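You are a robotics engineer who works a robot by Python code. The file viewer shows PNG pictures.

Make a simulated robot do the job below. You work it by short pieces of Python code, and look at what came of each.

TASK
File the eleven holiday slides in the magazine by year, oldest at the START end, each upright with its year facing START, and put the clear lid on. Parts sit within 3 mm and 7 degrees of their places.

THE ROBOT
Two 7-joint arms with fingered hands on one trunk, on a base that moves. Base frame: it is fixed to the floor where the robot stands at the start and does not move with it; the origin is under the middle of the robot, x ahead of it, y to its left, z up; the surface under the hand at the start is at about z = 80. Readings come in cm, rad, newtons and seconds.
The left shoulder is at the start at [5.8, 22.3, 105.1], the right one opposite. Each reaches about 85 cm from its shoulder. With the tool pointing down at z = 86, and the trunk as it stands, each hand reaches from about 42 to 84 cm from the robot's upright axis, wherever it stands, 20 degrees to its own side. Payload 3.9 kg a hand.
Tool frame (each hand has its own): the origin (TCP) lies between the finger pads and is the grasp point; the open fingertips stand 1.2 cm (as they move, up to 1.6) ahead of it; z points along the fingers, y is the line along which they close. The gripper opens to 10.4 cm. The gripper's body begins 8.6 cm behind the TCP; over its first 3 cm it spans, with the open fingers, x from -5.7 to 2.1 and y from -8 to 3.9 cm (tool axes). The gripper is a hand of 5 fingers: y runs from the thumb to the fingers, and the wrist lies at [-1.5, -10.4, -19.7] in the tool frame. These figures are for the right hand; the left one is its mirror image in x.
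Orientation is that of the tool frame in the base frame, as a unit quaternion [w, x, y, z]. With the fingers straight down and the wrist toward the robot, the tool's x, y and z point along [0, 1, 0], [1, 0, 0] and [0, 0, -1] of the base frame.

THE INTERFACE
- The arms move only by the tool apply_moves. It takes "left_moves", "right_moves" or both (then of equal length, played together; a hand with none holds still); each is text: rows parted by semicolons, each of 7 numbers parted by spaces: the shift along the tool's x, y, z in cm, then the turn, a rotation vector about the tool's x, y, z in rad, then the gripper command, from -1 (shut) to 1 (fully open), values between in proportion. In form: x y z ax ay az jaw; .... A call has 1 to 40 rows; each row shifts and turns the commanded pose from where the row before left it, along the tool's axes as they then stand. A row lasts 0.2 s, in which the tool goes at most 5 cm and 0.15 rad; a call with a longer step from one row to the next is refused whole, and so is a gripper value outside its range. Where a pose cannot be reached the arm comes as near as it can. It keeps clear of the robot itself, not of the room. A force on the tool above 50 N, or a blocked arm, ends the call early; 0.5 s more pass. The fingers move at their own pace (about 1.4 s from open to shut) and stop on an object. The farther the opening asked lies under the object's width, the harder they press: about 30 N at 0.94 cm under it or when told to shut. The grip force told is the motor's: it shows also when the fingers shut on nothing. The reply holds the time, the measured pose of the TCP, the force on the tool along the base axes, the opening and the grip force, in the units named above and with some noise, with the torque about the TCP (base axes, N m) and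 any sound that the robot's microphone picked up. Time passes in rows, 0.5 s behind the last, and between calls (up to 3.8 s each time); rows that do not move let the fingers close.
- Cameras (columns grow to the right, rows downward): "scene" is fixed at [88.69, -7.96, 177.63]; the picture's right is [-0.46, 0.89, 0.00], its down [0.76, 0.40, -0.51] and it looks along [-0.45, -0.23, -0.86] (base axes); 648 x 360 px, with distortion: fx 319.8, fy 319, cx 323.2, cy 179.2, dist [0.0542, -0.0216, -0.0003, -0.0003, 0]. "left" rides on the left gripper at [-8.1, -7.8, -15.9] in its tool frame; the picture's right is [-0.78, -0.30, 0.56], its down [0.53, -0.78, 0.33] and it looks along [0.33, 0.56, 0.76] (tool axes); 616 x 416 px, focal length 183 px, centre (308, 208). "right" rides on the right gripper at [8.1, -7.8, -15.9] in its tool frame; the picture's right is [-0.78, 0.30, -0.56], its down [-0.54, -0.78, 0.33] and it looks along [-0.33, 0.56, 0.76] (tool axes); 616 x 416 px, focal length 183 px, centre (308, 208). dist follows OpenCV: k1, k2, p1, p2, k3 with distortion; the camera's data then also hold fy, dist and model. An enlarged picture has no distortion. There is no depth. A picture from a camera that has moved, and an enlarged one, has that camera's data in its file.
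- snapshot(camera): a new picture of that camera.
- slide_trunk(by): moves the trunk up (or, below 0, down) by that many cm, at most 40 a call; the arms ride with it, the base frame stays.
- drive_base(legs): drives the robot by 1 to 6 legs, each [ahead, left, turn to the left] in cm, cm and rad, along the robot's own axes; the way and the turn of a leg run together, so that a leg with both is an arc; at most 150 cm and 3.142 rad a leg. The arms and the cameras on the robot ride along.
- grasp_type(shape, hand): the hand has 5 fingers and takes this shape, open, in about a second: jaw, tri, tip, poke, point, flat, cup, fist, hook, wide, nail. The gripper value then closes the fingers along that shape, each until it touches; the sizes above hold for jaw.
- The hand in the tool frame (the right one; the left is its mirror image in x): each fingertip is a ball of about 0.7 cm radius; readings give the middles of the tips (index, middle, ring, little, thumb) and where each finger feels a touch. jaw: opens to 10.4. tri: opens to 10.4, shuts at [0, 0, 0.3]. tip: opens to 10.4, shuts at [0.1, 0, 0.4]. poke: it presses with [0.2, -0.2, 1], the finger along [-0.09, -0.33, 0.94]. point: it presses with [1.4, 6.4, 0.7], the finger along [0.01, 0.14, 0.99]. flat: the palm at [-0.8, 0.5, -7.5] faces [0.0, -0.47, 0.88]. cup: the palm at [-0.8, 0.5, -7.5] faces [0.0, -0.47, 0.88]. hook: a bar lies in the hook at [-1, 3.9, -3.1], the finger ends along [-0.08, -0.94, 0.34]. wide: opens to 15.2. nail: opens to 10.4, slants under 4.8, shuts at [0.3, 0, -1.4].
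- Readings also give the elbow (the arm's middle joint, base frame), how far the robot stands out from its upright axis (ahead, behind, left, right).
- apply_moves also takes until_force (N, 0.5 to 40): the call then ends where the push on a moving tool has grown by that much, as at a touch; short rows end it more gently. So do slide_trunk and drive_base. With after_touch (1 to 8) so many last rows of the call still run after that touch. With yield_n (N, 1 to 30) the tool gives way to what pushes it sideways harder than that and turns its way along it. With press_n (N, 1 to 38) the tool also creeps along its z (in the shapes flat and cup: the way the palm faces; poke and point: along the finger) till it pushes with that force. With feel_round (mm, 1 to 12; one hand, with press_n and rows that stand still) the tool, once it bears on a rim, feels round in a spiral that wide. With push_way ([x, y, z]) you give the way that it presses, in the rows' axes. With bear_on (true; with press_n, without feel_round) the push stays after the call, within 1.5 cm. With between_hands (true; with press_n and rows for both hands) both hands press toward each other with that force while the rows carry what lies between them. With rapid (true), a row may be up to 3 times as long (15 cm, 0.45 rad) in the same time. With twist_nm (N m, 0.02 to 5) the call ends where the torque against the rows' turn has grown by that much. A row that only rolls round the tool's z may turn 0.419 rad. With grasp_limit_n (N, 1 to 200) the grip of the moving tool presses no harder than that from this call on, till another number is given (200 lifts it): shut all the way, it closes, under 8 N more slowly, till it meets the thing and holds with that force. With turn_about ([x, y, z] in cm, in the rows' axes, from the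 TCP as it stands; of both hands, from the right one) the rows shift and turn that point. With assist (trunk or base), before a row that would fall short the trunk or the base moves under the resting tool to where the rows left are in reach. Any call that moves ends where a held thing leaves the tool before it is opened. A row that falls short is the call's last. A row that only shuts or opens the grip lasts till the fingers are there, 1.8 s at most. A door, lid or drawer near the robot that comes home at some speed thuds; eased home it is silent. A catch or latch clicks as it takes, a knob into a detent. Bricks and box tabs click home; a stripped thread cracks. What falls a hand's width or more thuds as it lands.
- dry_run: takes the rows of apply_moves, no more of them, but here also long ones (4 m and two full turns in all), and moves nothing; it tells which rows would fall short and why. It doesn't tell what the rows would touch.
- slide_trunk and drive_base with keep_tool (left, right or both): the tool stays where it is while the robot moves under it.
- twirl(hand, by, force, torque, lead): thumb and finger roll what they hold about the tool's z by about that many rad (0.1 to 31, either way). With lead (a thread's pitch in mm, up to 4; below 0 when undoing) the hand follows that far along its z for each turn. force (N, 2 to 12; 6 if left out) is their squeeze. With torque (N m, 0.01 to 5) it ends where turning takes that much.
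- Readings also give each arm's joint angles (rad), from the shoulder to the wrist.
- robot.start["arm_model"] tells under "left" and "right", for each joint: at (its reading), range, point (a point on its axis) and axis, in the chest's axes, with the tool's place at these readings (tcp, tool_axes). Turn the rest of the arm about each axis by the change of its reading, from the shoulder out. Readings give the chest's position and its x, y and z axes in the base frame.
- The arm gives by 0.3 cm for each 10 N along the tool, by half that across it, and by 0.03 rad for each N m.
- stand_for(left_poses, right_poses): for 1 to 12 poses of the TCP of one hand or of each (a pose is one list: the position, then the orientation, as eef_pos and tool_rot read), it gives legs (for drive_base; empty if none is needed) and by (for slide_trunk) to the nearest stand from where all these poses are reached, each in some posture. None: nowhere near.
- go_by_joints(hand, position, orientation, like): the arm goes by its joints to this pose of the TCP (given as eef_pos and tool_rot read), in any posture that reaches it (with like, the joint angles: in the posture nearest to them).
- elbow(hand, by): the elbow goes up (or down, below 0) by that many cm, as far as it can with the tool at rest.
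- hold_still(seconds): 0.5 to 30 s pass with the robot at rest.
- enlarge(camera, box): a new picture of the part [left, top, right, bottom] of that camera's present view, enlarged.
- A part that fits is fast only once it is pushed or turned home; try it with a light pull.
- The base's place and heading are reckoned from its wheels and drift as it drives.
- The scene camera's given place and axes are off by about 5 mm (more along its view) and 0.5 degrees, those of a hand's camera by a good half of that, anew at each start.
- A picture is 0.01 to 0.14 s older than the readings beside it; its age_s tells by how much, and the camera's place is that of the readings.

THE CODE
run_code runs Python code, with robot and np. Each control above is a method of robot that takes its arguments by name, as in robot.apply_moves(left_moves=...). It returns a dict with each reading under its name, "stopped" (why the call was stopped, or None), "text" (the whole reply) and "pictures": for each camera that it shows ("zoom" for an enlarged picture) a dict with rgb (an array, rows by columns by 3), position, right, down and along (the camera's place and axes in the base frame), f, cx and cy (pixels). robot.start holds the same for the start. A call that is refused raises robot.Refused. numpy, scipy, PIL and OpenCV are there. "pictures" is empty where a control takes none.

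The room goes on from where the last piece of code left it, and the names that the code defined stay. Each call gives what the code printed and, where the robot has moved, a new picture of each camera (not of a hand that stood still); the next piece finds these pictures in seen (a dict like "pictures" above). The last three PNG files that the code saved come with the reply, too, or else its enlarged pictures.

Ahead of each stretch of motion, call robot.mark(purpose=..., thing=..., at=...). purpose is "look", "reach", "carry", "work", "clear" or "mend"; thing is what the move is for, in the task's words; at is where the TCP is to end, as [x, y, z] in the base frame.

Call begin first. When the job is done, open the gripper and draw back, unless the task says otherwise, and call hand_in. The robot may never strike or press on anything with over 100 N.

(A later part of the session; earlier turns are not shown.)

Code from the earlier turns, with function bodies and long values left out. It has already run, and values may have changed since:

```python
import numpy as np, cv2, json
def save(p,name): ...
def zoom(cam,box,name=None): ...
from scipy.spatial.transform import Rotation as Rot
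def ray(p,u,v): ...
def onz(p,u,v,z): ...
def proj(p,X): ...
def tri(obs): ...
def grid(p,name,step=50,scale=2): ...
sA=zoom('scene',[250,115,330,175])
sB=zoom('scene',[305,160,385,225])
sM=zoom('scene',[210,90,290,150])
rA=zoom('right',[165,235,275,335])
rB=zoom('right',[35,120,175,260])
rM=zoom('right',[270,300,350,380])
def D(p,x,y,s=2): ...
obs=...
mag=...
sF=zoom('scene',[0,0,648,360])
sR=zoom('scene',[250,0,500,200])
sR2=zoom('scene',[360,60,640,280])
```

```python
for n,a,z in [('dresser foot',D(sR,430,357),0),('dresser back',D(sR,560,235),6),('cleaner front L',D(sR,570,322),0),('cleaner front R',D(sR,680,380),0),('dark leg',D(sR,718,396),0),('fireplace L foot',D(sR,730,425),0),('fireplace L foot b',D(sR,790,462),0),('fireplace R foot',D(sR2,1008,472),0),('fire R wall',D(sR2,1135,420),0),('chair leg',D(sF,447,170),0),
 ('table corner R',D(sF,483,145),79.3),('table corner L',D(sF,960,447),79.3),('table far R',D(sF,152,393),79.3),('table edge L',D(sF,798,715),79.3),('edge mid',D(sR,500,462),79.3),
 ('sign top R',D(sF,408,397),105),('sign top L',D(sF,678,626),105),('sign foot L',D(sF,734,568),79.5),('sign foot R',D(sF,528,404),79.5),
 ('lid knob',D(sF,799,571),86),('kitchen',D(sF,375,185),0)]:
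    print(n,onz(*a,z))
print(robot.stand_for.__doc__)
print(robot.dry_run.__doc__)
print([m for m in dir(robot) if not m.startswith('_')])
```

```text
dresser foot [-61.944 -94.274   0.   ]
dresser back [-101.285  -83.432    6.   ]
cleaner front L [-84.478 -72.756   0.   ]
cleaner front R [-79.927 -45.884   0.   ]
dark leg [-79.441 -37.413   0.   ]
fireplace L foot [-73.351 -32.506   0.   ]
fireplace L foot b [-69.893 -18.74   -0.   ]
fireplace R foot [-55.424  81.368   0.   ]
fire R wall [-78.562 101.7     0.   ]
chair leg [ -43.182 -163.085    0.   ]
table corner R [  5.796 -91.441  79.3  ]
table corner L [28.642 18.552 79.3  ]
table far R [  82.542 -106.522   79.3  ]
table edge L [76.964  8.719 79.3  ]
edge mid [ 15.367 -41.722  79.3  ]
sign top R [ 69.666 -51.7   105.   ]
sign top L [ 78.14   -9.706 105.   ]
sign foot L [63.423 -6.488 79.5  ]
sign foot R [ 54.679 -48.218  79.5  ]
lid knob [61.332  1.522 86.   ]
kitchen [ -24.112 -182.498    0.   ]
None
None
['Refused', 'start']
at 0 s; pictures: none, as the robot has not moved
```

```python
from scipy.optimize import least_squares
AM=robot.start['arm_model']
def fk(side,q,full=False):
    m=AM[side];R=np.eye(3);t=np.zeros(3);pts=[]
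    for i in range(7):
        a=np.array(m['axis'][i]);a/=np.linalg.norm(a);p=np.array(m['point'][i])
        pts.append(R@p+t)
        Ri=Rot.from_rotvec(a*(q[i]-m['at'][i])).as_matrix()
        t=R@(p-Ri@p)+t;R=R@Ri
    P=R@np.array(m['tcp'])+t;O=R@np.array(m['tool_axes']).T
    return (P,O,np.array(pts)) if full else (P,O)
CP=np.array(robot.start['chest position']);CA=np.array(robot.start['chest axes']).T
def Rz(a): return Rot.from_euler('z',a,degrees=True).as_matrix()
R0=np.array([[0,1,0],[1,0,0],[0,0,-1.]])
def Rdown(yaw,tilt=0): return Rz(yaw)@R0@Rot.from_euler('y',tilt,degrees=True).as_matrix()
def q2R(q): return Rot.from_quat([q[1],q[2],q[3],q[0]]).as_matrix()
def R2q(R):
    q=Rot.from_matrix(R).as_quat();return [float(q[3]),float(q[0]),float(q[1]),float(q[2])]
P,O=fk('right',robot.start['right_joint angles']);print(CP+CA@P,CA@O)
def ik(side,Pw,Rw,q0,dz=0,w=0.02):
    m=AM[side];rg=np.array(m['range']);mid=rg.mean(1);half=(rg[:,1]-rg[:,0])/2
    Pc=CA.T@(np.array(Pw)-CP-[0,0,dz]);Rc=CA.T@Rw
    def f(q):
        P,O=fk(side,q)
        return np.r_[(P-Pc),30*Rot.from_matrix(O@Rc.T).as_rotvec(),w*10*((q-mid)/half)**3]
    s=least_squares(f,np.clip(q0,rg[:,0]+.01,rg[:,1]-.01),bounds=(rg[:,0],rg[:,1]),max_nfev=60)
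    q=s.x;e=np.linalg.norm(s.fun[:6]);mar=np.min(np.minimum(q-rg[:,0],rg[:,1]-q))
    return q,e,mar
q0=np.array(robot.start['right_joint angles'])
import time;t=time.time()
for dz in (0,12):
  for ub,tb in [(-5,-35),(-10,-35),(0,-35),(-5,-42),(-5,-28)]:
    print('dz',dz,'ub,tb',ub,tb)
    for n,(u,tt,z,yaw) in dict(purple=(38.9,-50,85,0),red=(38.9,-11.4,85,0),green=(47.6,-11.4,89,0),m1=(42.7,-73.5,86,90),m11=(42.7,-61,86,90)).items():
        q,e,mar=ik('right',[u-ub,tt-tb,z],Rdown(yaw),q0,dz)
        el=CP+[0,0,dz]+CA@fk('right',q,True)[2][3]
        print('   ',n,q.round(2),'err %.2f mar %.2f'%(e,mar),el.round(0))
print(time.time()-t)
```

```text
[ 36.188 -48.961 110.456] [[ 0.003  1.    -0.011]
 [ 1.    -0.003 -0.002]
 [-0.002 -0.011 -1.   ]]
dz 0 ub,tb -5 -35
    purple [-0.83  2.4   0.91  2.34  1.   -1.13  1.76] err 0.00 mar 0.16 [ 28. -43. 118.]
    red [-1.15  2.57  1.36  2.22  0.99 -1.02  1.8 ] err 25.54 mar 0.00 [ 34. -39. 112.]
    green [-1.15  2.57  1.4   2.07  1.03 -0.98  1.66] err 25.81 mar 0.00 [ 34. -39. 112.]
    m1 [ 1.5   1.2  -1.22  1.4   2.1  -1.56 -1.36] err 0.00 mar 0.45 [ 19. -52. 103.]
    m11 [ 1.34  1.04 -1.    1.66  1.93 -1.46 -1.  ] err 0.01 mar 0.55 [ 23. -50.  99.]
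dz 0 ub,tb -10 -35
    purple [-0.87  2.44  0.93  2.17  1.04 -1.05  1.63] err 0.00 mar 0.13 [ 29. -42. 117.]
    red [-1.15  2.57  1.34  2.14  0.98 -0.98  1.74] err 25.86 mar 0.00 [ 34. -39. 112.]
    green [-1.15  2.57  1.38  1.99  1.02 -0.93  1.6 ] err 26.72 mar 0.00 [ 34. -39. 112.]
    m1 [ 1.57  1.03 -1.27  1.14  2.07 -1.61 -1.44] err 0.00 mar 0.40 [ 24. -50. 103.]
    m11 [ 1.49  0.93 -1.16  1.42  1.97 -1.46 -1.11] err 0.00 mar 0.55 [ 26. -48. 101.]
dz 0 ub,tb 0 -35
    purple [ 1.77  0.9  -1.62  2.51  0.92 -1.57  1.62] err 0.01 mar 0.00 [ 28. -47. 106.]
    red [-1.15  2.57  1.38  2.3   1.   -1.07  1.86] err 25.59 mar 0.00 [ 34. -39. 112.]
    green [-1.15  2.57  1.42  2.15  1.04 -1.04  1.71] err 25.24 mar 0.00 [ 34. -39. 112.]
    m1 [ 1.37  1.35 -1.11  1.61  2.12 -1.52 -1.32] err 0.00 mar 0.49 [ 14. -54. 103.]
    m11 [ 1.37  1.2  -1.1   1.86  2.01 -1.35 -0.96] err 0.00 mar 0.65 [ 19. -52. 101.]
dz 0 ub,tb -5 -42
    purple [-1.09  2.57  1.23  2.26  1.01 -1.38  1.79] err 0.01 mar 0.00 [ 33. -39. 113.]
    red [-1.15  2.57  1.36  2.21  0.98 -0.95  1.81] err 31.54 mar 0.00 [ 34. -39. 112.]
    green [-1.15  2.57  1.4   2.08  1.01 -0.92  1.69] err 31.78 mar 0.00 [ 34. -39. 112.]
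    m1 [ 1.46  1.14 -1.17  1.56  2.05 -1.46 -1.17] err 0.00 mar 0.55 [ 21. -51. 102.]
    m11 [ 1.46  0.95 -1.18  1.73  1.92 -1.32 -0.85] err 0.00 mar 0.68 [ 26. -48. 100.]
dz 0 ub,tb -5 -28
    purple [-0.65  2.2   0.67  2.36  0.97 -0.98  1.58] err 0.00 mar 0.15 [ 22. -48. 118.]
    red [-1.15  2.57  1.35  2.22  1.   -1.1   1.78] err 19.65 mar 0.00 [ 34. -39. 112.]
    green [-1.15  2.57  1.4   2.05  1.05 -1.06  1.62] err 19.93 mar 0.00 [ 34. -39. 112.]
    m1 [ 1.57  1.21 -1.3   1.16  2.12 -1.67 -1.56] err 0.00 mar 0.34 [ 19. -52. 103.]
    m11 [ 1.46  1.16 -1.18  1.53  2.06 -1.48 -1.21] err 0.00 mar 0.53 [ 20. -52. 102.]
dz 12 ub,tb -5 -35
    purple [ 1.23  0.86 -1.47  2.25  0.49 -1.44  1.43] err 0.00 mar 0.26 [ 26. -46. 106.]
    red [ 1.36 -0.39 -1.62  1.23  0.57 -1.58  1.63] err 0.00 mar 0.01 [ 33.  -8. 106.]
    green [-1.15  2.57  1.18  2.08  0.88 -0.85  1.79] err 28.05 mar 0.00 [ 34. -39. 123.]
    m1 [ 1.08  1.12 -0.97  1.33  1.95 -1.44 -1.5 ] err 0.00 mar 0.57 [ 19. -51. 108.]
    m11 [ 1.05  0.99 -0.96  1.59  1.8  -1.3  -1.16] err 0.00 mar 0.70 [ 22. -49. 106.]
dz 12 ub,tb -10 -35
    purple [ 1.18  0.8  -1.34  2.08  0.54 -1.39  1.28] err 0.00 mar 0.43 [ 27. -44. 105.]
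    red [ 1.38 -0.4  -1.57  1.05  0.57 -1.47  1.51] err 0.03 mar 0.00 [ 33.  -8. 107.]
    green [-1.15  2.57  1.18  2.01  0.88 -0.8   1.73] err 29.00 mar 0.00 [ 34. -39. 123.]
    m1 [ 1.12  0.91 -0.82  1.06  1.78 -1.58 -1.55] err 0.01 mar 0.42 [ 24. -47. 106.]
    m11 [ 1.11  0.83 -0.91  1.35  1.74 -1.41 -1.23] err 0.00 mar 0.60 [ 25. -46. 104.]
dz 12 ub,tb 0 -35
    purple [ 1.17  0.89 -1.5   2.41  0.41 -1.54  1.51] err 0.00 mar 0.11 [ 25. -47. 105.]
    red [ 1.35 -0.4  -1.66  1.37  0.58 -1.69  1.75] err 0.00 mar 0.00 [ 33.  -8. 106.]
    green [-1.15  2.57  1.19  2.16  0.87 -0.89  1.84] err 27.45 mar 0.00 [ 34. -39. 123.]
    m1 [ 0.88  1.26 -0.84  1.54  1.98 -1.37 -1.47] err 0.00 mar 0.64 [ 14. -53. 109.]
    m11 [ 0.96  1.12 -0.94  1.8   1.82 -1.22 -1.11] err 0.00 mar 0.72 [ 18. -51. 107.]
dz 12 ub,tb -5 -42
    purple [ 1.34  0.62 -1.6   2.17  0.51 -1.55  1.58] err 0.00 mar 0.34 [ 32. -40. 106.]
    red [ 1.31 -0.4  -1.57  1.2   0.49 -1.5   1.6 ] err 5.27 mar 0.00 [ 33.  -8. 105.]
    green [-1.15  2.57  1.2   2.09  0.87 -0.8   1.8 ] err 33.97 mar 0.00 [ 34. -39. 124.]
    m1 [ 1.07  1.07 -0.97  1.5   1.89 -1.34 -1.31] err 0.00 mar 0.66 [ 20. -50. 107.]
    m11 [ 1.15  0.9  -1.1   1.66  1.75 -1.2  -0.99] err 0.00 mar 0.80 [ 24. -47. 106.]
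dz 12 ub,tb -5 -28
    purple [ 1.05  1.08 -1.26  2.27  0.53 -1.29  1.25] err 0.00 mar 0.24 [ 19. -50. 107.]
    red [ 1.06 -0.19 -1.33  1.53  0.2  -1.77  1.37] err 0.01 mar 0.21 [ 31. -14.  98.]
    green [-1.15  2.57  1.16  2.07  0.88 -0.89  1.77] err 22.24 mar 0.00 [ 34. -39. 123.]
    m1 [ 1.17  1.13 -1.05  1.09  2.01 -1.54 -1.71] err 0.00 mar 0.47 [ 20. -51. 110.]
    m11 [ 1.08  1.08 -0.99  1.46  1.92 -1.35 -1.36] err 0.00 mar 0.66 [ 20. -51. 108.]
13.806448459625244
at 0 s; pictures: none, as the robot has not moved
```

```python
TH=-11.5
def UT(u,t,z): 
    return Rz(TH)@np.array([u,t,z],float)
poses=[list(UT(u,t,z))+R2q(Rdown(TH+yaw)) for (u,t,z,yaw) in [(38.9,-50,85,0),(38.9,-11.4,85,0),(47.6,-11.4,89,0),(47.6,-11.4,95,0),(42.7,-73.5,86,90),(42.7,-61,86,90),(42.7,-73.5,93,90)]]
r=robot.stand_for(right_poses=[[float(x) for x in p] for p in poses]);print(r)
def scan(dz,ub,tb,hd=0,tilt=0,verbose=False):
    out=[]
    for n,(u,tt,z,yaw,qq) in dict(purple=(38.9,-50,85,0,[1.1,.9,-1.3,2.1,.5,-1.4,1.3]),red=(38.9,-11.4,85,0,[1.1,-.1,-1.3,1.5,.3,-1.6,1.4]),green=(47.6,-11.4,89,0,[1.1,-.1,-1.3,1.3,.3,-1.6,1.4]),greenup=(47.6,-11.4,96,0,[1.1,-.1,-1.3,1.3,.3,-1.6,1.4]),m1=(42.7,-73.5,85,90,[1.1,1.1,-1,1.3,1.9,-1.4,-1.5]),m11=(42.7,-61,92,90,[1.1,1.1,-1,1.3,1.9,-1.4,-1.5])).items():
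        q,e,mar=ik('right',Rz(-hd)@np.array([u-ub,tt-tb,z]),Rdown(yaw-hd,tilt),np.array(qq),dz)
        out.append('%s e%.1f m%.2f j4 %.2f'%(n,e,mar,q[3]))
        if verbose: print(n,q.round(2))
    print(dz,ub,tb,hd,tilt,' | '.join(out))
for dz in (12,18):
    for ub,tb,hd in [(-5,-28,0),(-5,-24,0),(-8,-28,0),(-5,-30,10),(-5,-36,15),(-2,-26,0)]:
        scan(dz,ub,tb,hd)
```

```text
{'stopped': None, 'text': 'legs: [[-7.5, -30.0, 0.0]]\nby: 10.0', 'legs': [[-7.5, -30.0, 0.0]], 'by': 10.0, 'pictures': {}}
12 -5 -28 0 0 purple e0.0 m0.24 j4 2.27 | red e0.0 m0.23 j4 1.53 | green e0.0 m0.23 j4 1.28 | greenup e0.0 m0.23 j4 1.32 | m1 e0.0 m0.48 j4 1.07 | m11 e0.0 m0.60 j4 1.52
12 -5 -24 0 0 purple e0.0 m0.26 j4 2.26 | red e0.0 m0.35 j4 1.68 | green e0.0 m0.35 j4 1.44 | greenup e0.0 m0.35 j4 1.47 | m1 e0.0 m0.40 j4 0.88 | m11 e0.0 m0.55 j4 1.42
12 -8 -28 0 0 purple e0.0 m0.34 j4 2.17 | red e0.0 m0.24 j4 1.44 | green e0.0 m0.20 j4 1.16 | greenup e0.0 m0.21 j4 1.20 | m1 e0.0 m0.44 j4 0.89 | m11 e0.0 m0.57 j4 1.38
12 -5 -30 10 0 purple e0.0 m0.12 j4 2.39 | red e0.0 m0.35 j4 1.61 | green e0.0 m0.39 j4 1.40 | greenup e0.0 m0.39 j4 1.43 | m1 e0.0 m0.55 j4 1.28 | m11 e0.0 m0.67 j4 1.69
12 -5 -36 15 0 purple e0.0 m0.08 j4 2.43 | red e0.0 m0.27 j4 1.44 | green e0.0 m0.31 j4 1.24 | greenup e0.0 m0.32 j4 1.27 | m1 e0.0 m0.55 j4 1.52 | m11 e0.0 m0.66 j4 1.85
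12 -2 -26 0 0 purple e0.0 m0.15 j4 2.36 | red e0.0 m0.27 j4 1.69 | green e0.0 m0.30 j4 1.47 | greenup e0.0 m0.30 j4 1.51 | m1 e0.0 m0.48 j4 1.14 | m11 e0.0 m0.61 j4 1.60
18 -5 -28 0 0 purple e0.0 m0.35 j4 2.16 | red e0.0 m0.24 j4 1.44 | green e0.0 m0.21 j4 1.21 | greenup e0.0 m0.23 j4 1.29 | m1 e0.0 m0.51 j4 0.95 | m11 e0.0 m0.66 j4 1.46
18 -5 -24 0 0 purple e0.0 m0.36 j4 2.15 | red e0.0 m0.36 j4 1.58 | green e0.0 m0.34 j4 1.36 | greenup e0.0 m0.35 j4 1.44 | m1 e0.0 m0.43 j4 0.73 | m11 e0.0 m0.61 j4 1.37
18 -8 -28 0 0 purple e0.0 m0.45 j4 2.07 | red e0.0 m0.23 j4 1.35 | green e0.0 m0.18 j4 1.07 | greenup e0.0 m0.21 j4 1.17 | m1 e0.0 m0.46 j4 0.75 | m11 e0.0 m0.62 j4 1.32
18 -5 -30 10 0 purple e0.0 m0.24 j4 2.28 | red e0.0 m0.36 j4 1.51 | green e0.0 m0.38 j4 1.33 | greenup e0.0 m0.39 j4 1.41 | m1 e0.0 m0.61 j4 1.18 | m11 e0.0 m0.73 j4 1.64
18 -5 -36 15 0 purple e0.0 m0.20 j4 2.31 | red e0.0 m0.27 j4 1.34 | green e0.0 m0.29 j4 1.16 | greenup e0.0 m0.31 j4 1.25 | m1 e0.0 m0.74 j4 1.42 | m11 e0.0 m0.71 j4 1.80
18 -2 -26 0 0 purple e0.0 m0.26 j4 2.25 | red e0.0 m0.30 j4 1.59 | green e0.0 m0.30 j4 1.40 | greenup e0.0 m0.30 j4 1.48 | m1 e0.0 m0.52 j4 1.03 | m11 e0.0 m0.67 j4 1.55
at 0 s; pictures: scene
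```

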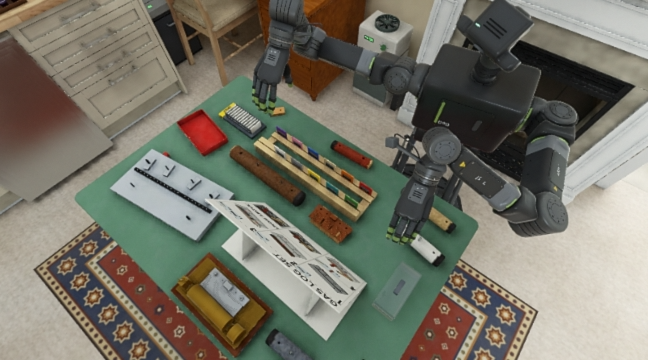

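```python
LOG=[]
def st(r,side='right'):
    global last
    last=r;LOG.append({k:v for k,v in r.items() if k not in('pictures',)})
    keys=[side+'_eef_pos',side+'_wrist_force',side+'_torque',side+'_gripper_width',side+'_grasp_force']
    R=q2R(r[side+'_tool_rot'])
    e=Rot.from_matrix(R@R0.T).as_euler('ZYX',degrees=True)
    print('t',r.get('clock'),'stopped',r['stopped'],*[f"{k.split('_',1)[1]}={np.array(r[k])}" for k in keys],'ypr',e.round(2))
robot.mark(purpose='reach',thing='holiday slides in the rack',at=[24,-49,110.8])
r=robot.drive_base(legs=[[-11,0,0]]);print(r['text']);st(r)
p2A=zoom('right',[150,190,260,280]); grid(p2A,'a.png')
p2B=zoom('right',[70,130,180,220]); grid(p2B,'b.png')
```

```text
clock: 1.9
left_eef_pos: [38.67, -5.58, 100.86]
left_tool_rot: [0.001, 0.707, 0.708, 0.002]
left_wrist_force: [0.4, 0.4, -0.6]
left_torque: [0.01, 0.01, -0.01]
left_gripper_width: 10.35
left_grasp_force: 0.0
left_shape: jaw
left_fingertips: [[-0.63, 5.77, 0.3], [1.12, 5.92, 0.44], [2.87, 6.02, 0.09], [4.21, 5.62, -1.84], [-0.11, -5.84, 0.13]]
left_joint angles: [1.74, 0.072, -1.089, 1.632, 0.908, -1.951, 1.271]
left_elbow: [27.34, 23.05, 106.03]
right_eef_pos: [23.92, -49.14, 110.82]
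right_tool_rot: [0.001, 0.708, 0.706, 0.002]
right_wrist_force: [0.3, 0.7, 0.6]
right_torque: [0.02, 0.01, 0.03]
right_gripper_width: 10.36
right_grasp_force: 0.0
right_shape: jaw
right_fingertips: [[0.61, 5.78, 0.37], [-1.1, 5.85, 0.42], [-2.85, 5.95, -0.01], [-4.32, 5.75, -1.94], [-0.05, -5.91, 0.17]]
right_joint angles: [0.463, 1.583, 0.592, 1.785, 1.635, -1.812, 0.229]
right_elbow: [-4.05, -55.09, 107.09]
trunk travel left (down, up): [-17.5, 21.6]
robot x, y, heading: [-11.08, 0.49, 0.001]
stands out: [57.5, 43.0, 29.0, 61.0]
chest position: [-10.41, -0.29, 105.94]
chest axes: [[0.9877, 0.0002, -0.1566], [0.0001, 1.0, 0.002], [0.1566, -0.002, 0.9877]]
t 1.9 stopped None eef_pos=[ 23.92 -49.14 110.82] wrist_force=[0.3 0.7 0.6] torque=[0.02 0.01 0.03] gripper_width=10.36 grasp_force=0.0 ypr [-0.16 -0.24  0.08]
at 2 s; pictures: scene, right, left, a.png, b.png
```

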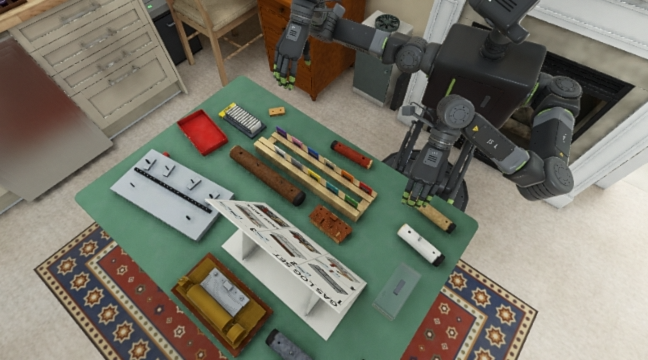

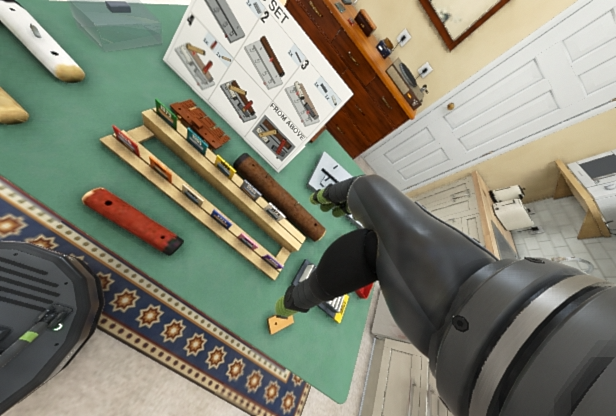

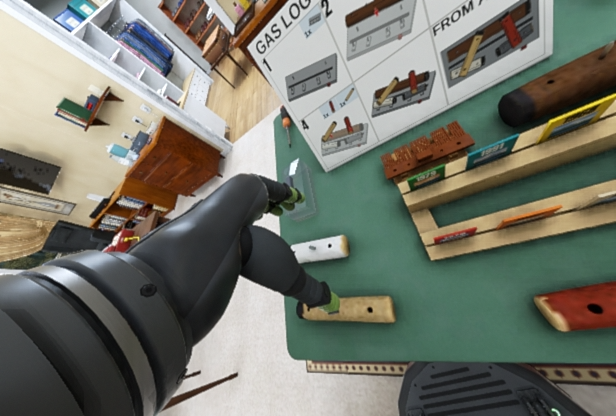

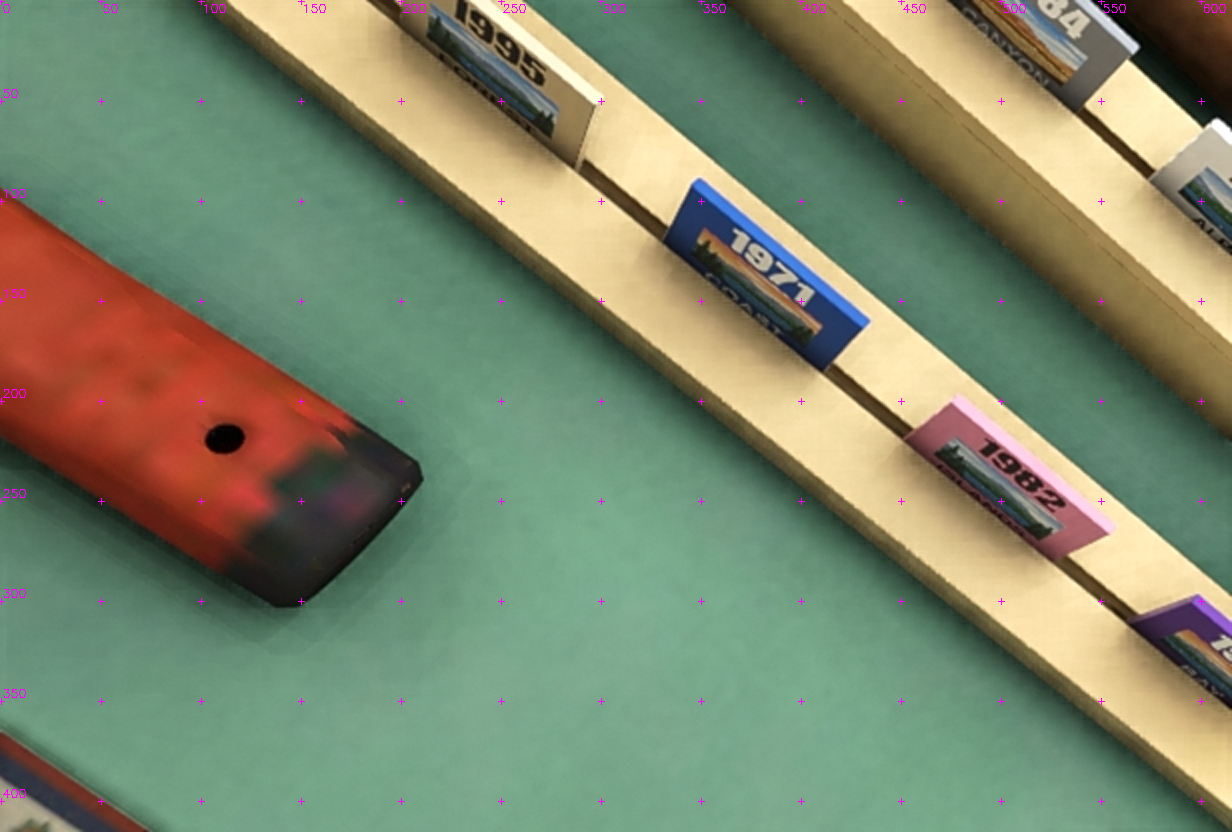

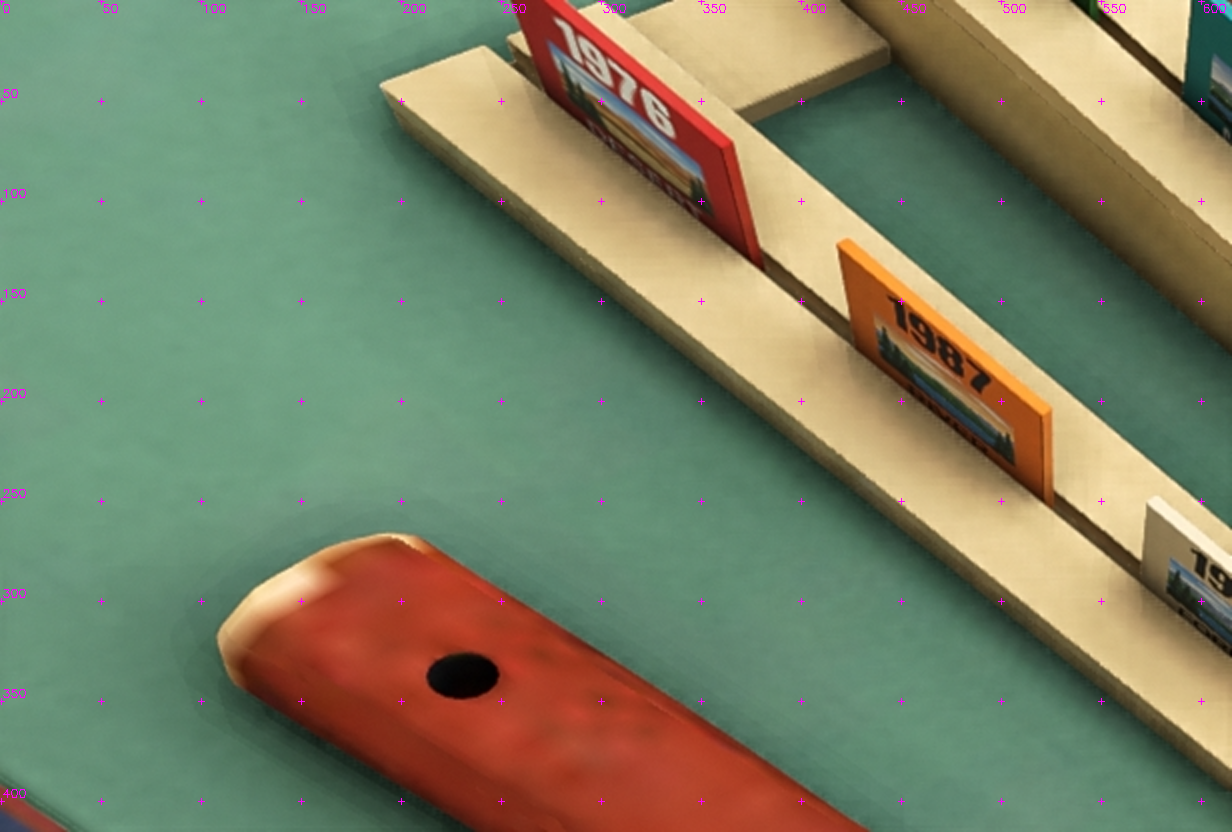

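```python
p2C=zoom('right',[225,215,305,285]); grid(p2C,'a.png')
p2D=zoom('right',[175,135,255,205]); grid(p2D,'b.png')
p2E=zoom('left',[395,95,616,260]); grid(p2E,'c.png')
```

```text
at 2 s; pictures: a.png, b.png, c.png
```

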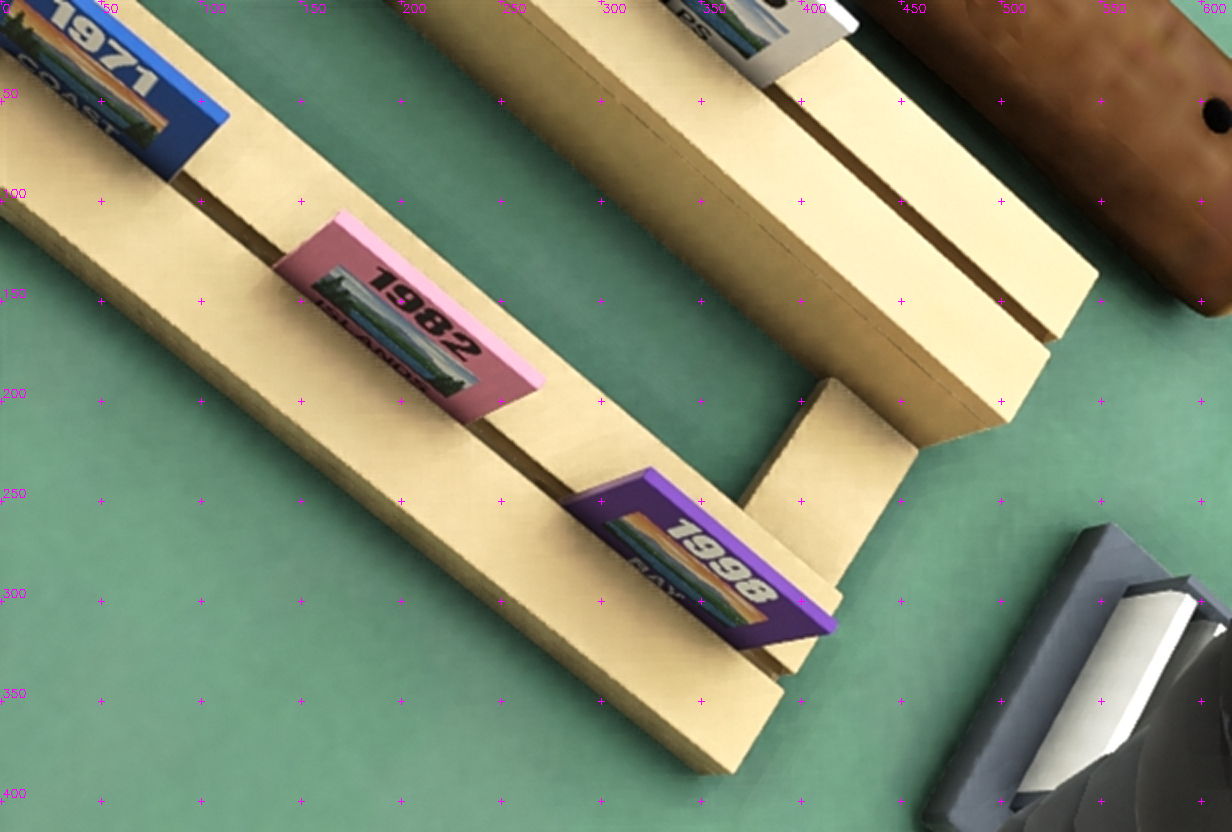

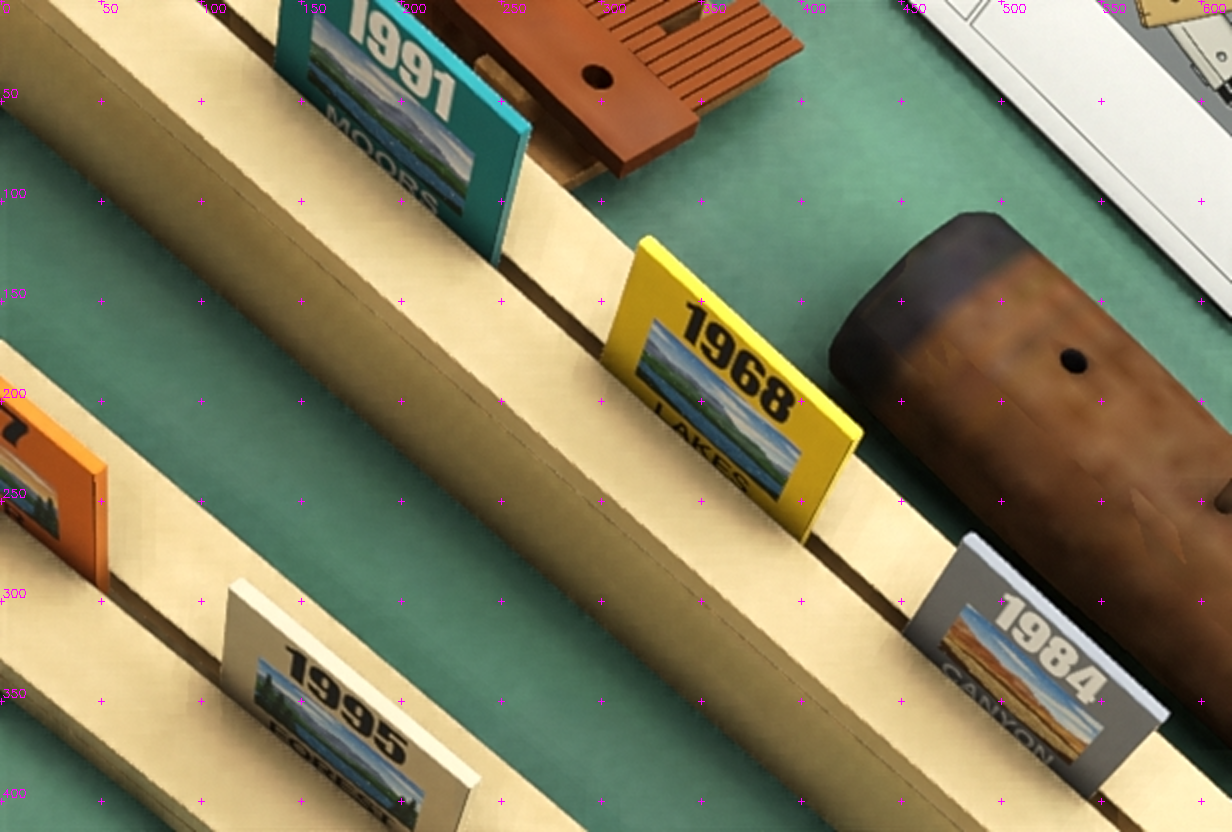

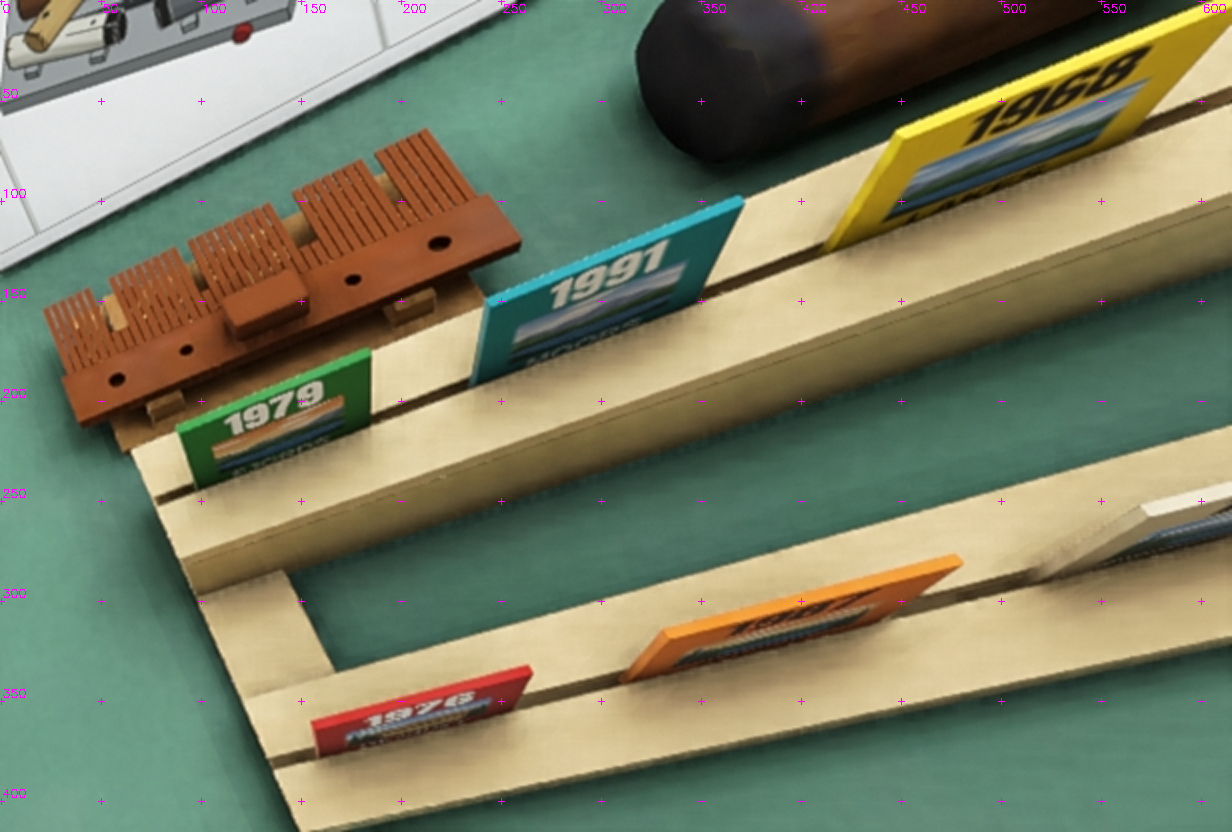

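```python
robot.mark(purpose='reach',thing='holiday slides and magazine',at=[24,-78.5,110.8])
r=robot.drive_base(legs=[[0,-29.3,0]]);print(r['text']);st(r)
p3=robot.snapshot(camera='right')['pictures']['right']
print(proj(p3,[[27,-67,82.7],[29.8,-81.7,82.7],[24,-80.7,82.7]]))
```

```text
clock: 4.2
left_eef_pos: [38.6, -34.78, 100.92]
left_tool_rot: [0.001, 0.707, 0.707, 0.001]
left_wrist_force: [-0.5, 0.2, 0.1]
left_torque: [0.01, -0.01, 0.0]
left_gripper_width: 10.35
left_grasp_force: 0.1
left_shape: jaw
left_fingertips: [[-0.63, 5.77, 0.3], [1.12, 5.92, 0.44], [2.87, 6.02, 0.09], [4.21, 5.62, -1.84], [-0.11, -5.84, 0.13]]
left_joint angles: [1.738, 0.075, -1.087, 1.635, 0.909, -1.951, 1.269]
left_elbow: [27.35, -6.34, 105.98]
right_eef_pos: [23.65, -78.3, 110.77]
right_tool_rot: [0.001, 0.709, 0.706, 0.001]
right_wrist_force: [-0.2, 0.3, -0.3]
right_torque: [-0.01, -0.02, -0.04]
right_gripper_width: 10.36
right_grasp_force: 0.0
right_shape: jaw
right_fingertips: [[0.61, 5.78, 0.37], [-1.1, 5.85, 0.42], [-2.85, 5.95, -0.01], [-4.32, 5.75, -1.94], [-0.05, -5.91, 0.17]]
right_joint angles: [0.463, 1.583, 0.592, 1.789, 1.635, -1.812, 0.232]
right_elbow: [-4.68, -84.11, 106.97]
trunk travel left (down, up): [-17.5, 21.6]
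robot x, y, heading: [-11.36, -29.02, 0.0]
stands out: [57.5, 43.0, 29.2, 60.9]
chest position: [-10.55, -29.44, 105.87]
chest axes: [[0.9877, -0.0013, -0.1564], [0.0015, 1.0, 0.0011], [0.1564, -0.0013, 0.9877]]
t 4.2 stopped None eef_pos=[ 23.65 -78.3  110.77] wrist_force=[-0.2  0.3 -0.3] torque=[-0.01 -0.02 -0.04] gripper_width=10.36 grasp_force=0.0 ypr [-0.24 -0.16  0.  ]
[[194.404 228.522]
 [260.767 248.541]
 [245.767 269.671]]
at 4 s; pictures: scene, right, left
```

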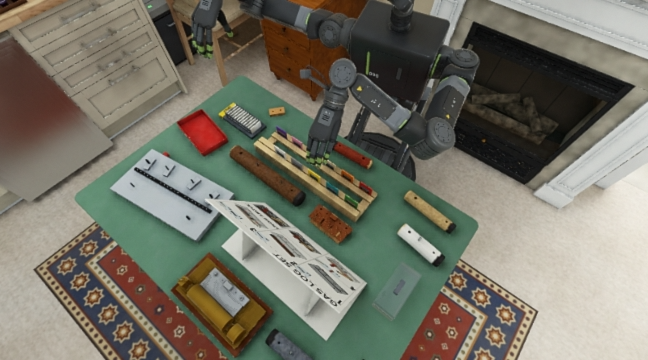

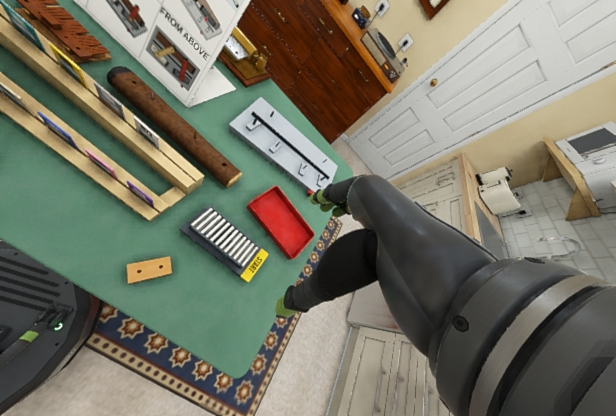

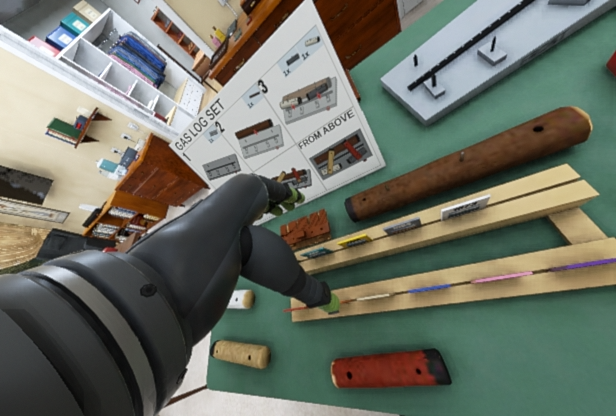

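```python
p3M=zoom('right',[175,205,280,285]); grid(p3M,'a.png')
p3A=zoom('right',[60,90,215,230]); grid(p3A,'b.png')
p3B=zoom('right',[0,0,130,140]); grid(p3B,'c.png')
p3L1=zoom('left',[380,170,616,300]);p3L2=zoom('left',[270,200,440,330])
for p in (p3M,p3A,p3B): print(p['f'],p['position'],p['along'])
```

```text
952.5 [ 15.93 -70.29 126.62] [ 0.556 -0.337 -0.76 ]
544.3 [ 15.93 -70.29 126.62] [ 0.556 -0.337 -0.76 ]
544.3 [ 15.93 -70.29 126.62] [ 0.556 -0.337 -0.76 ]
at 4 s; pictures: a.png, b.png, c.png
```

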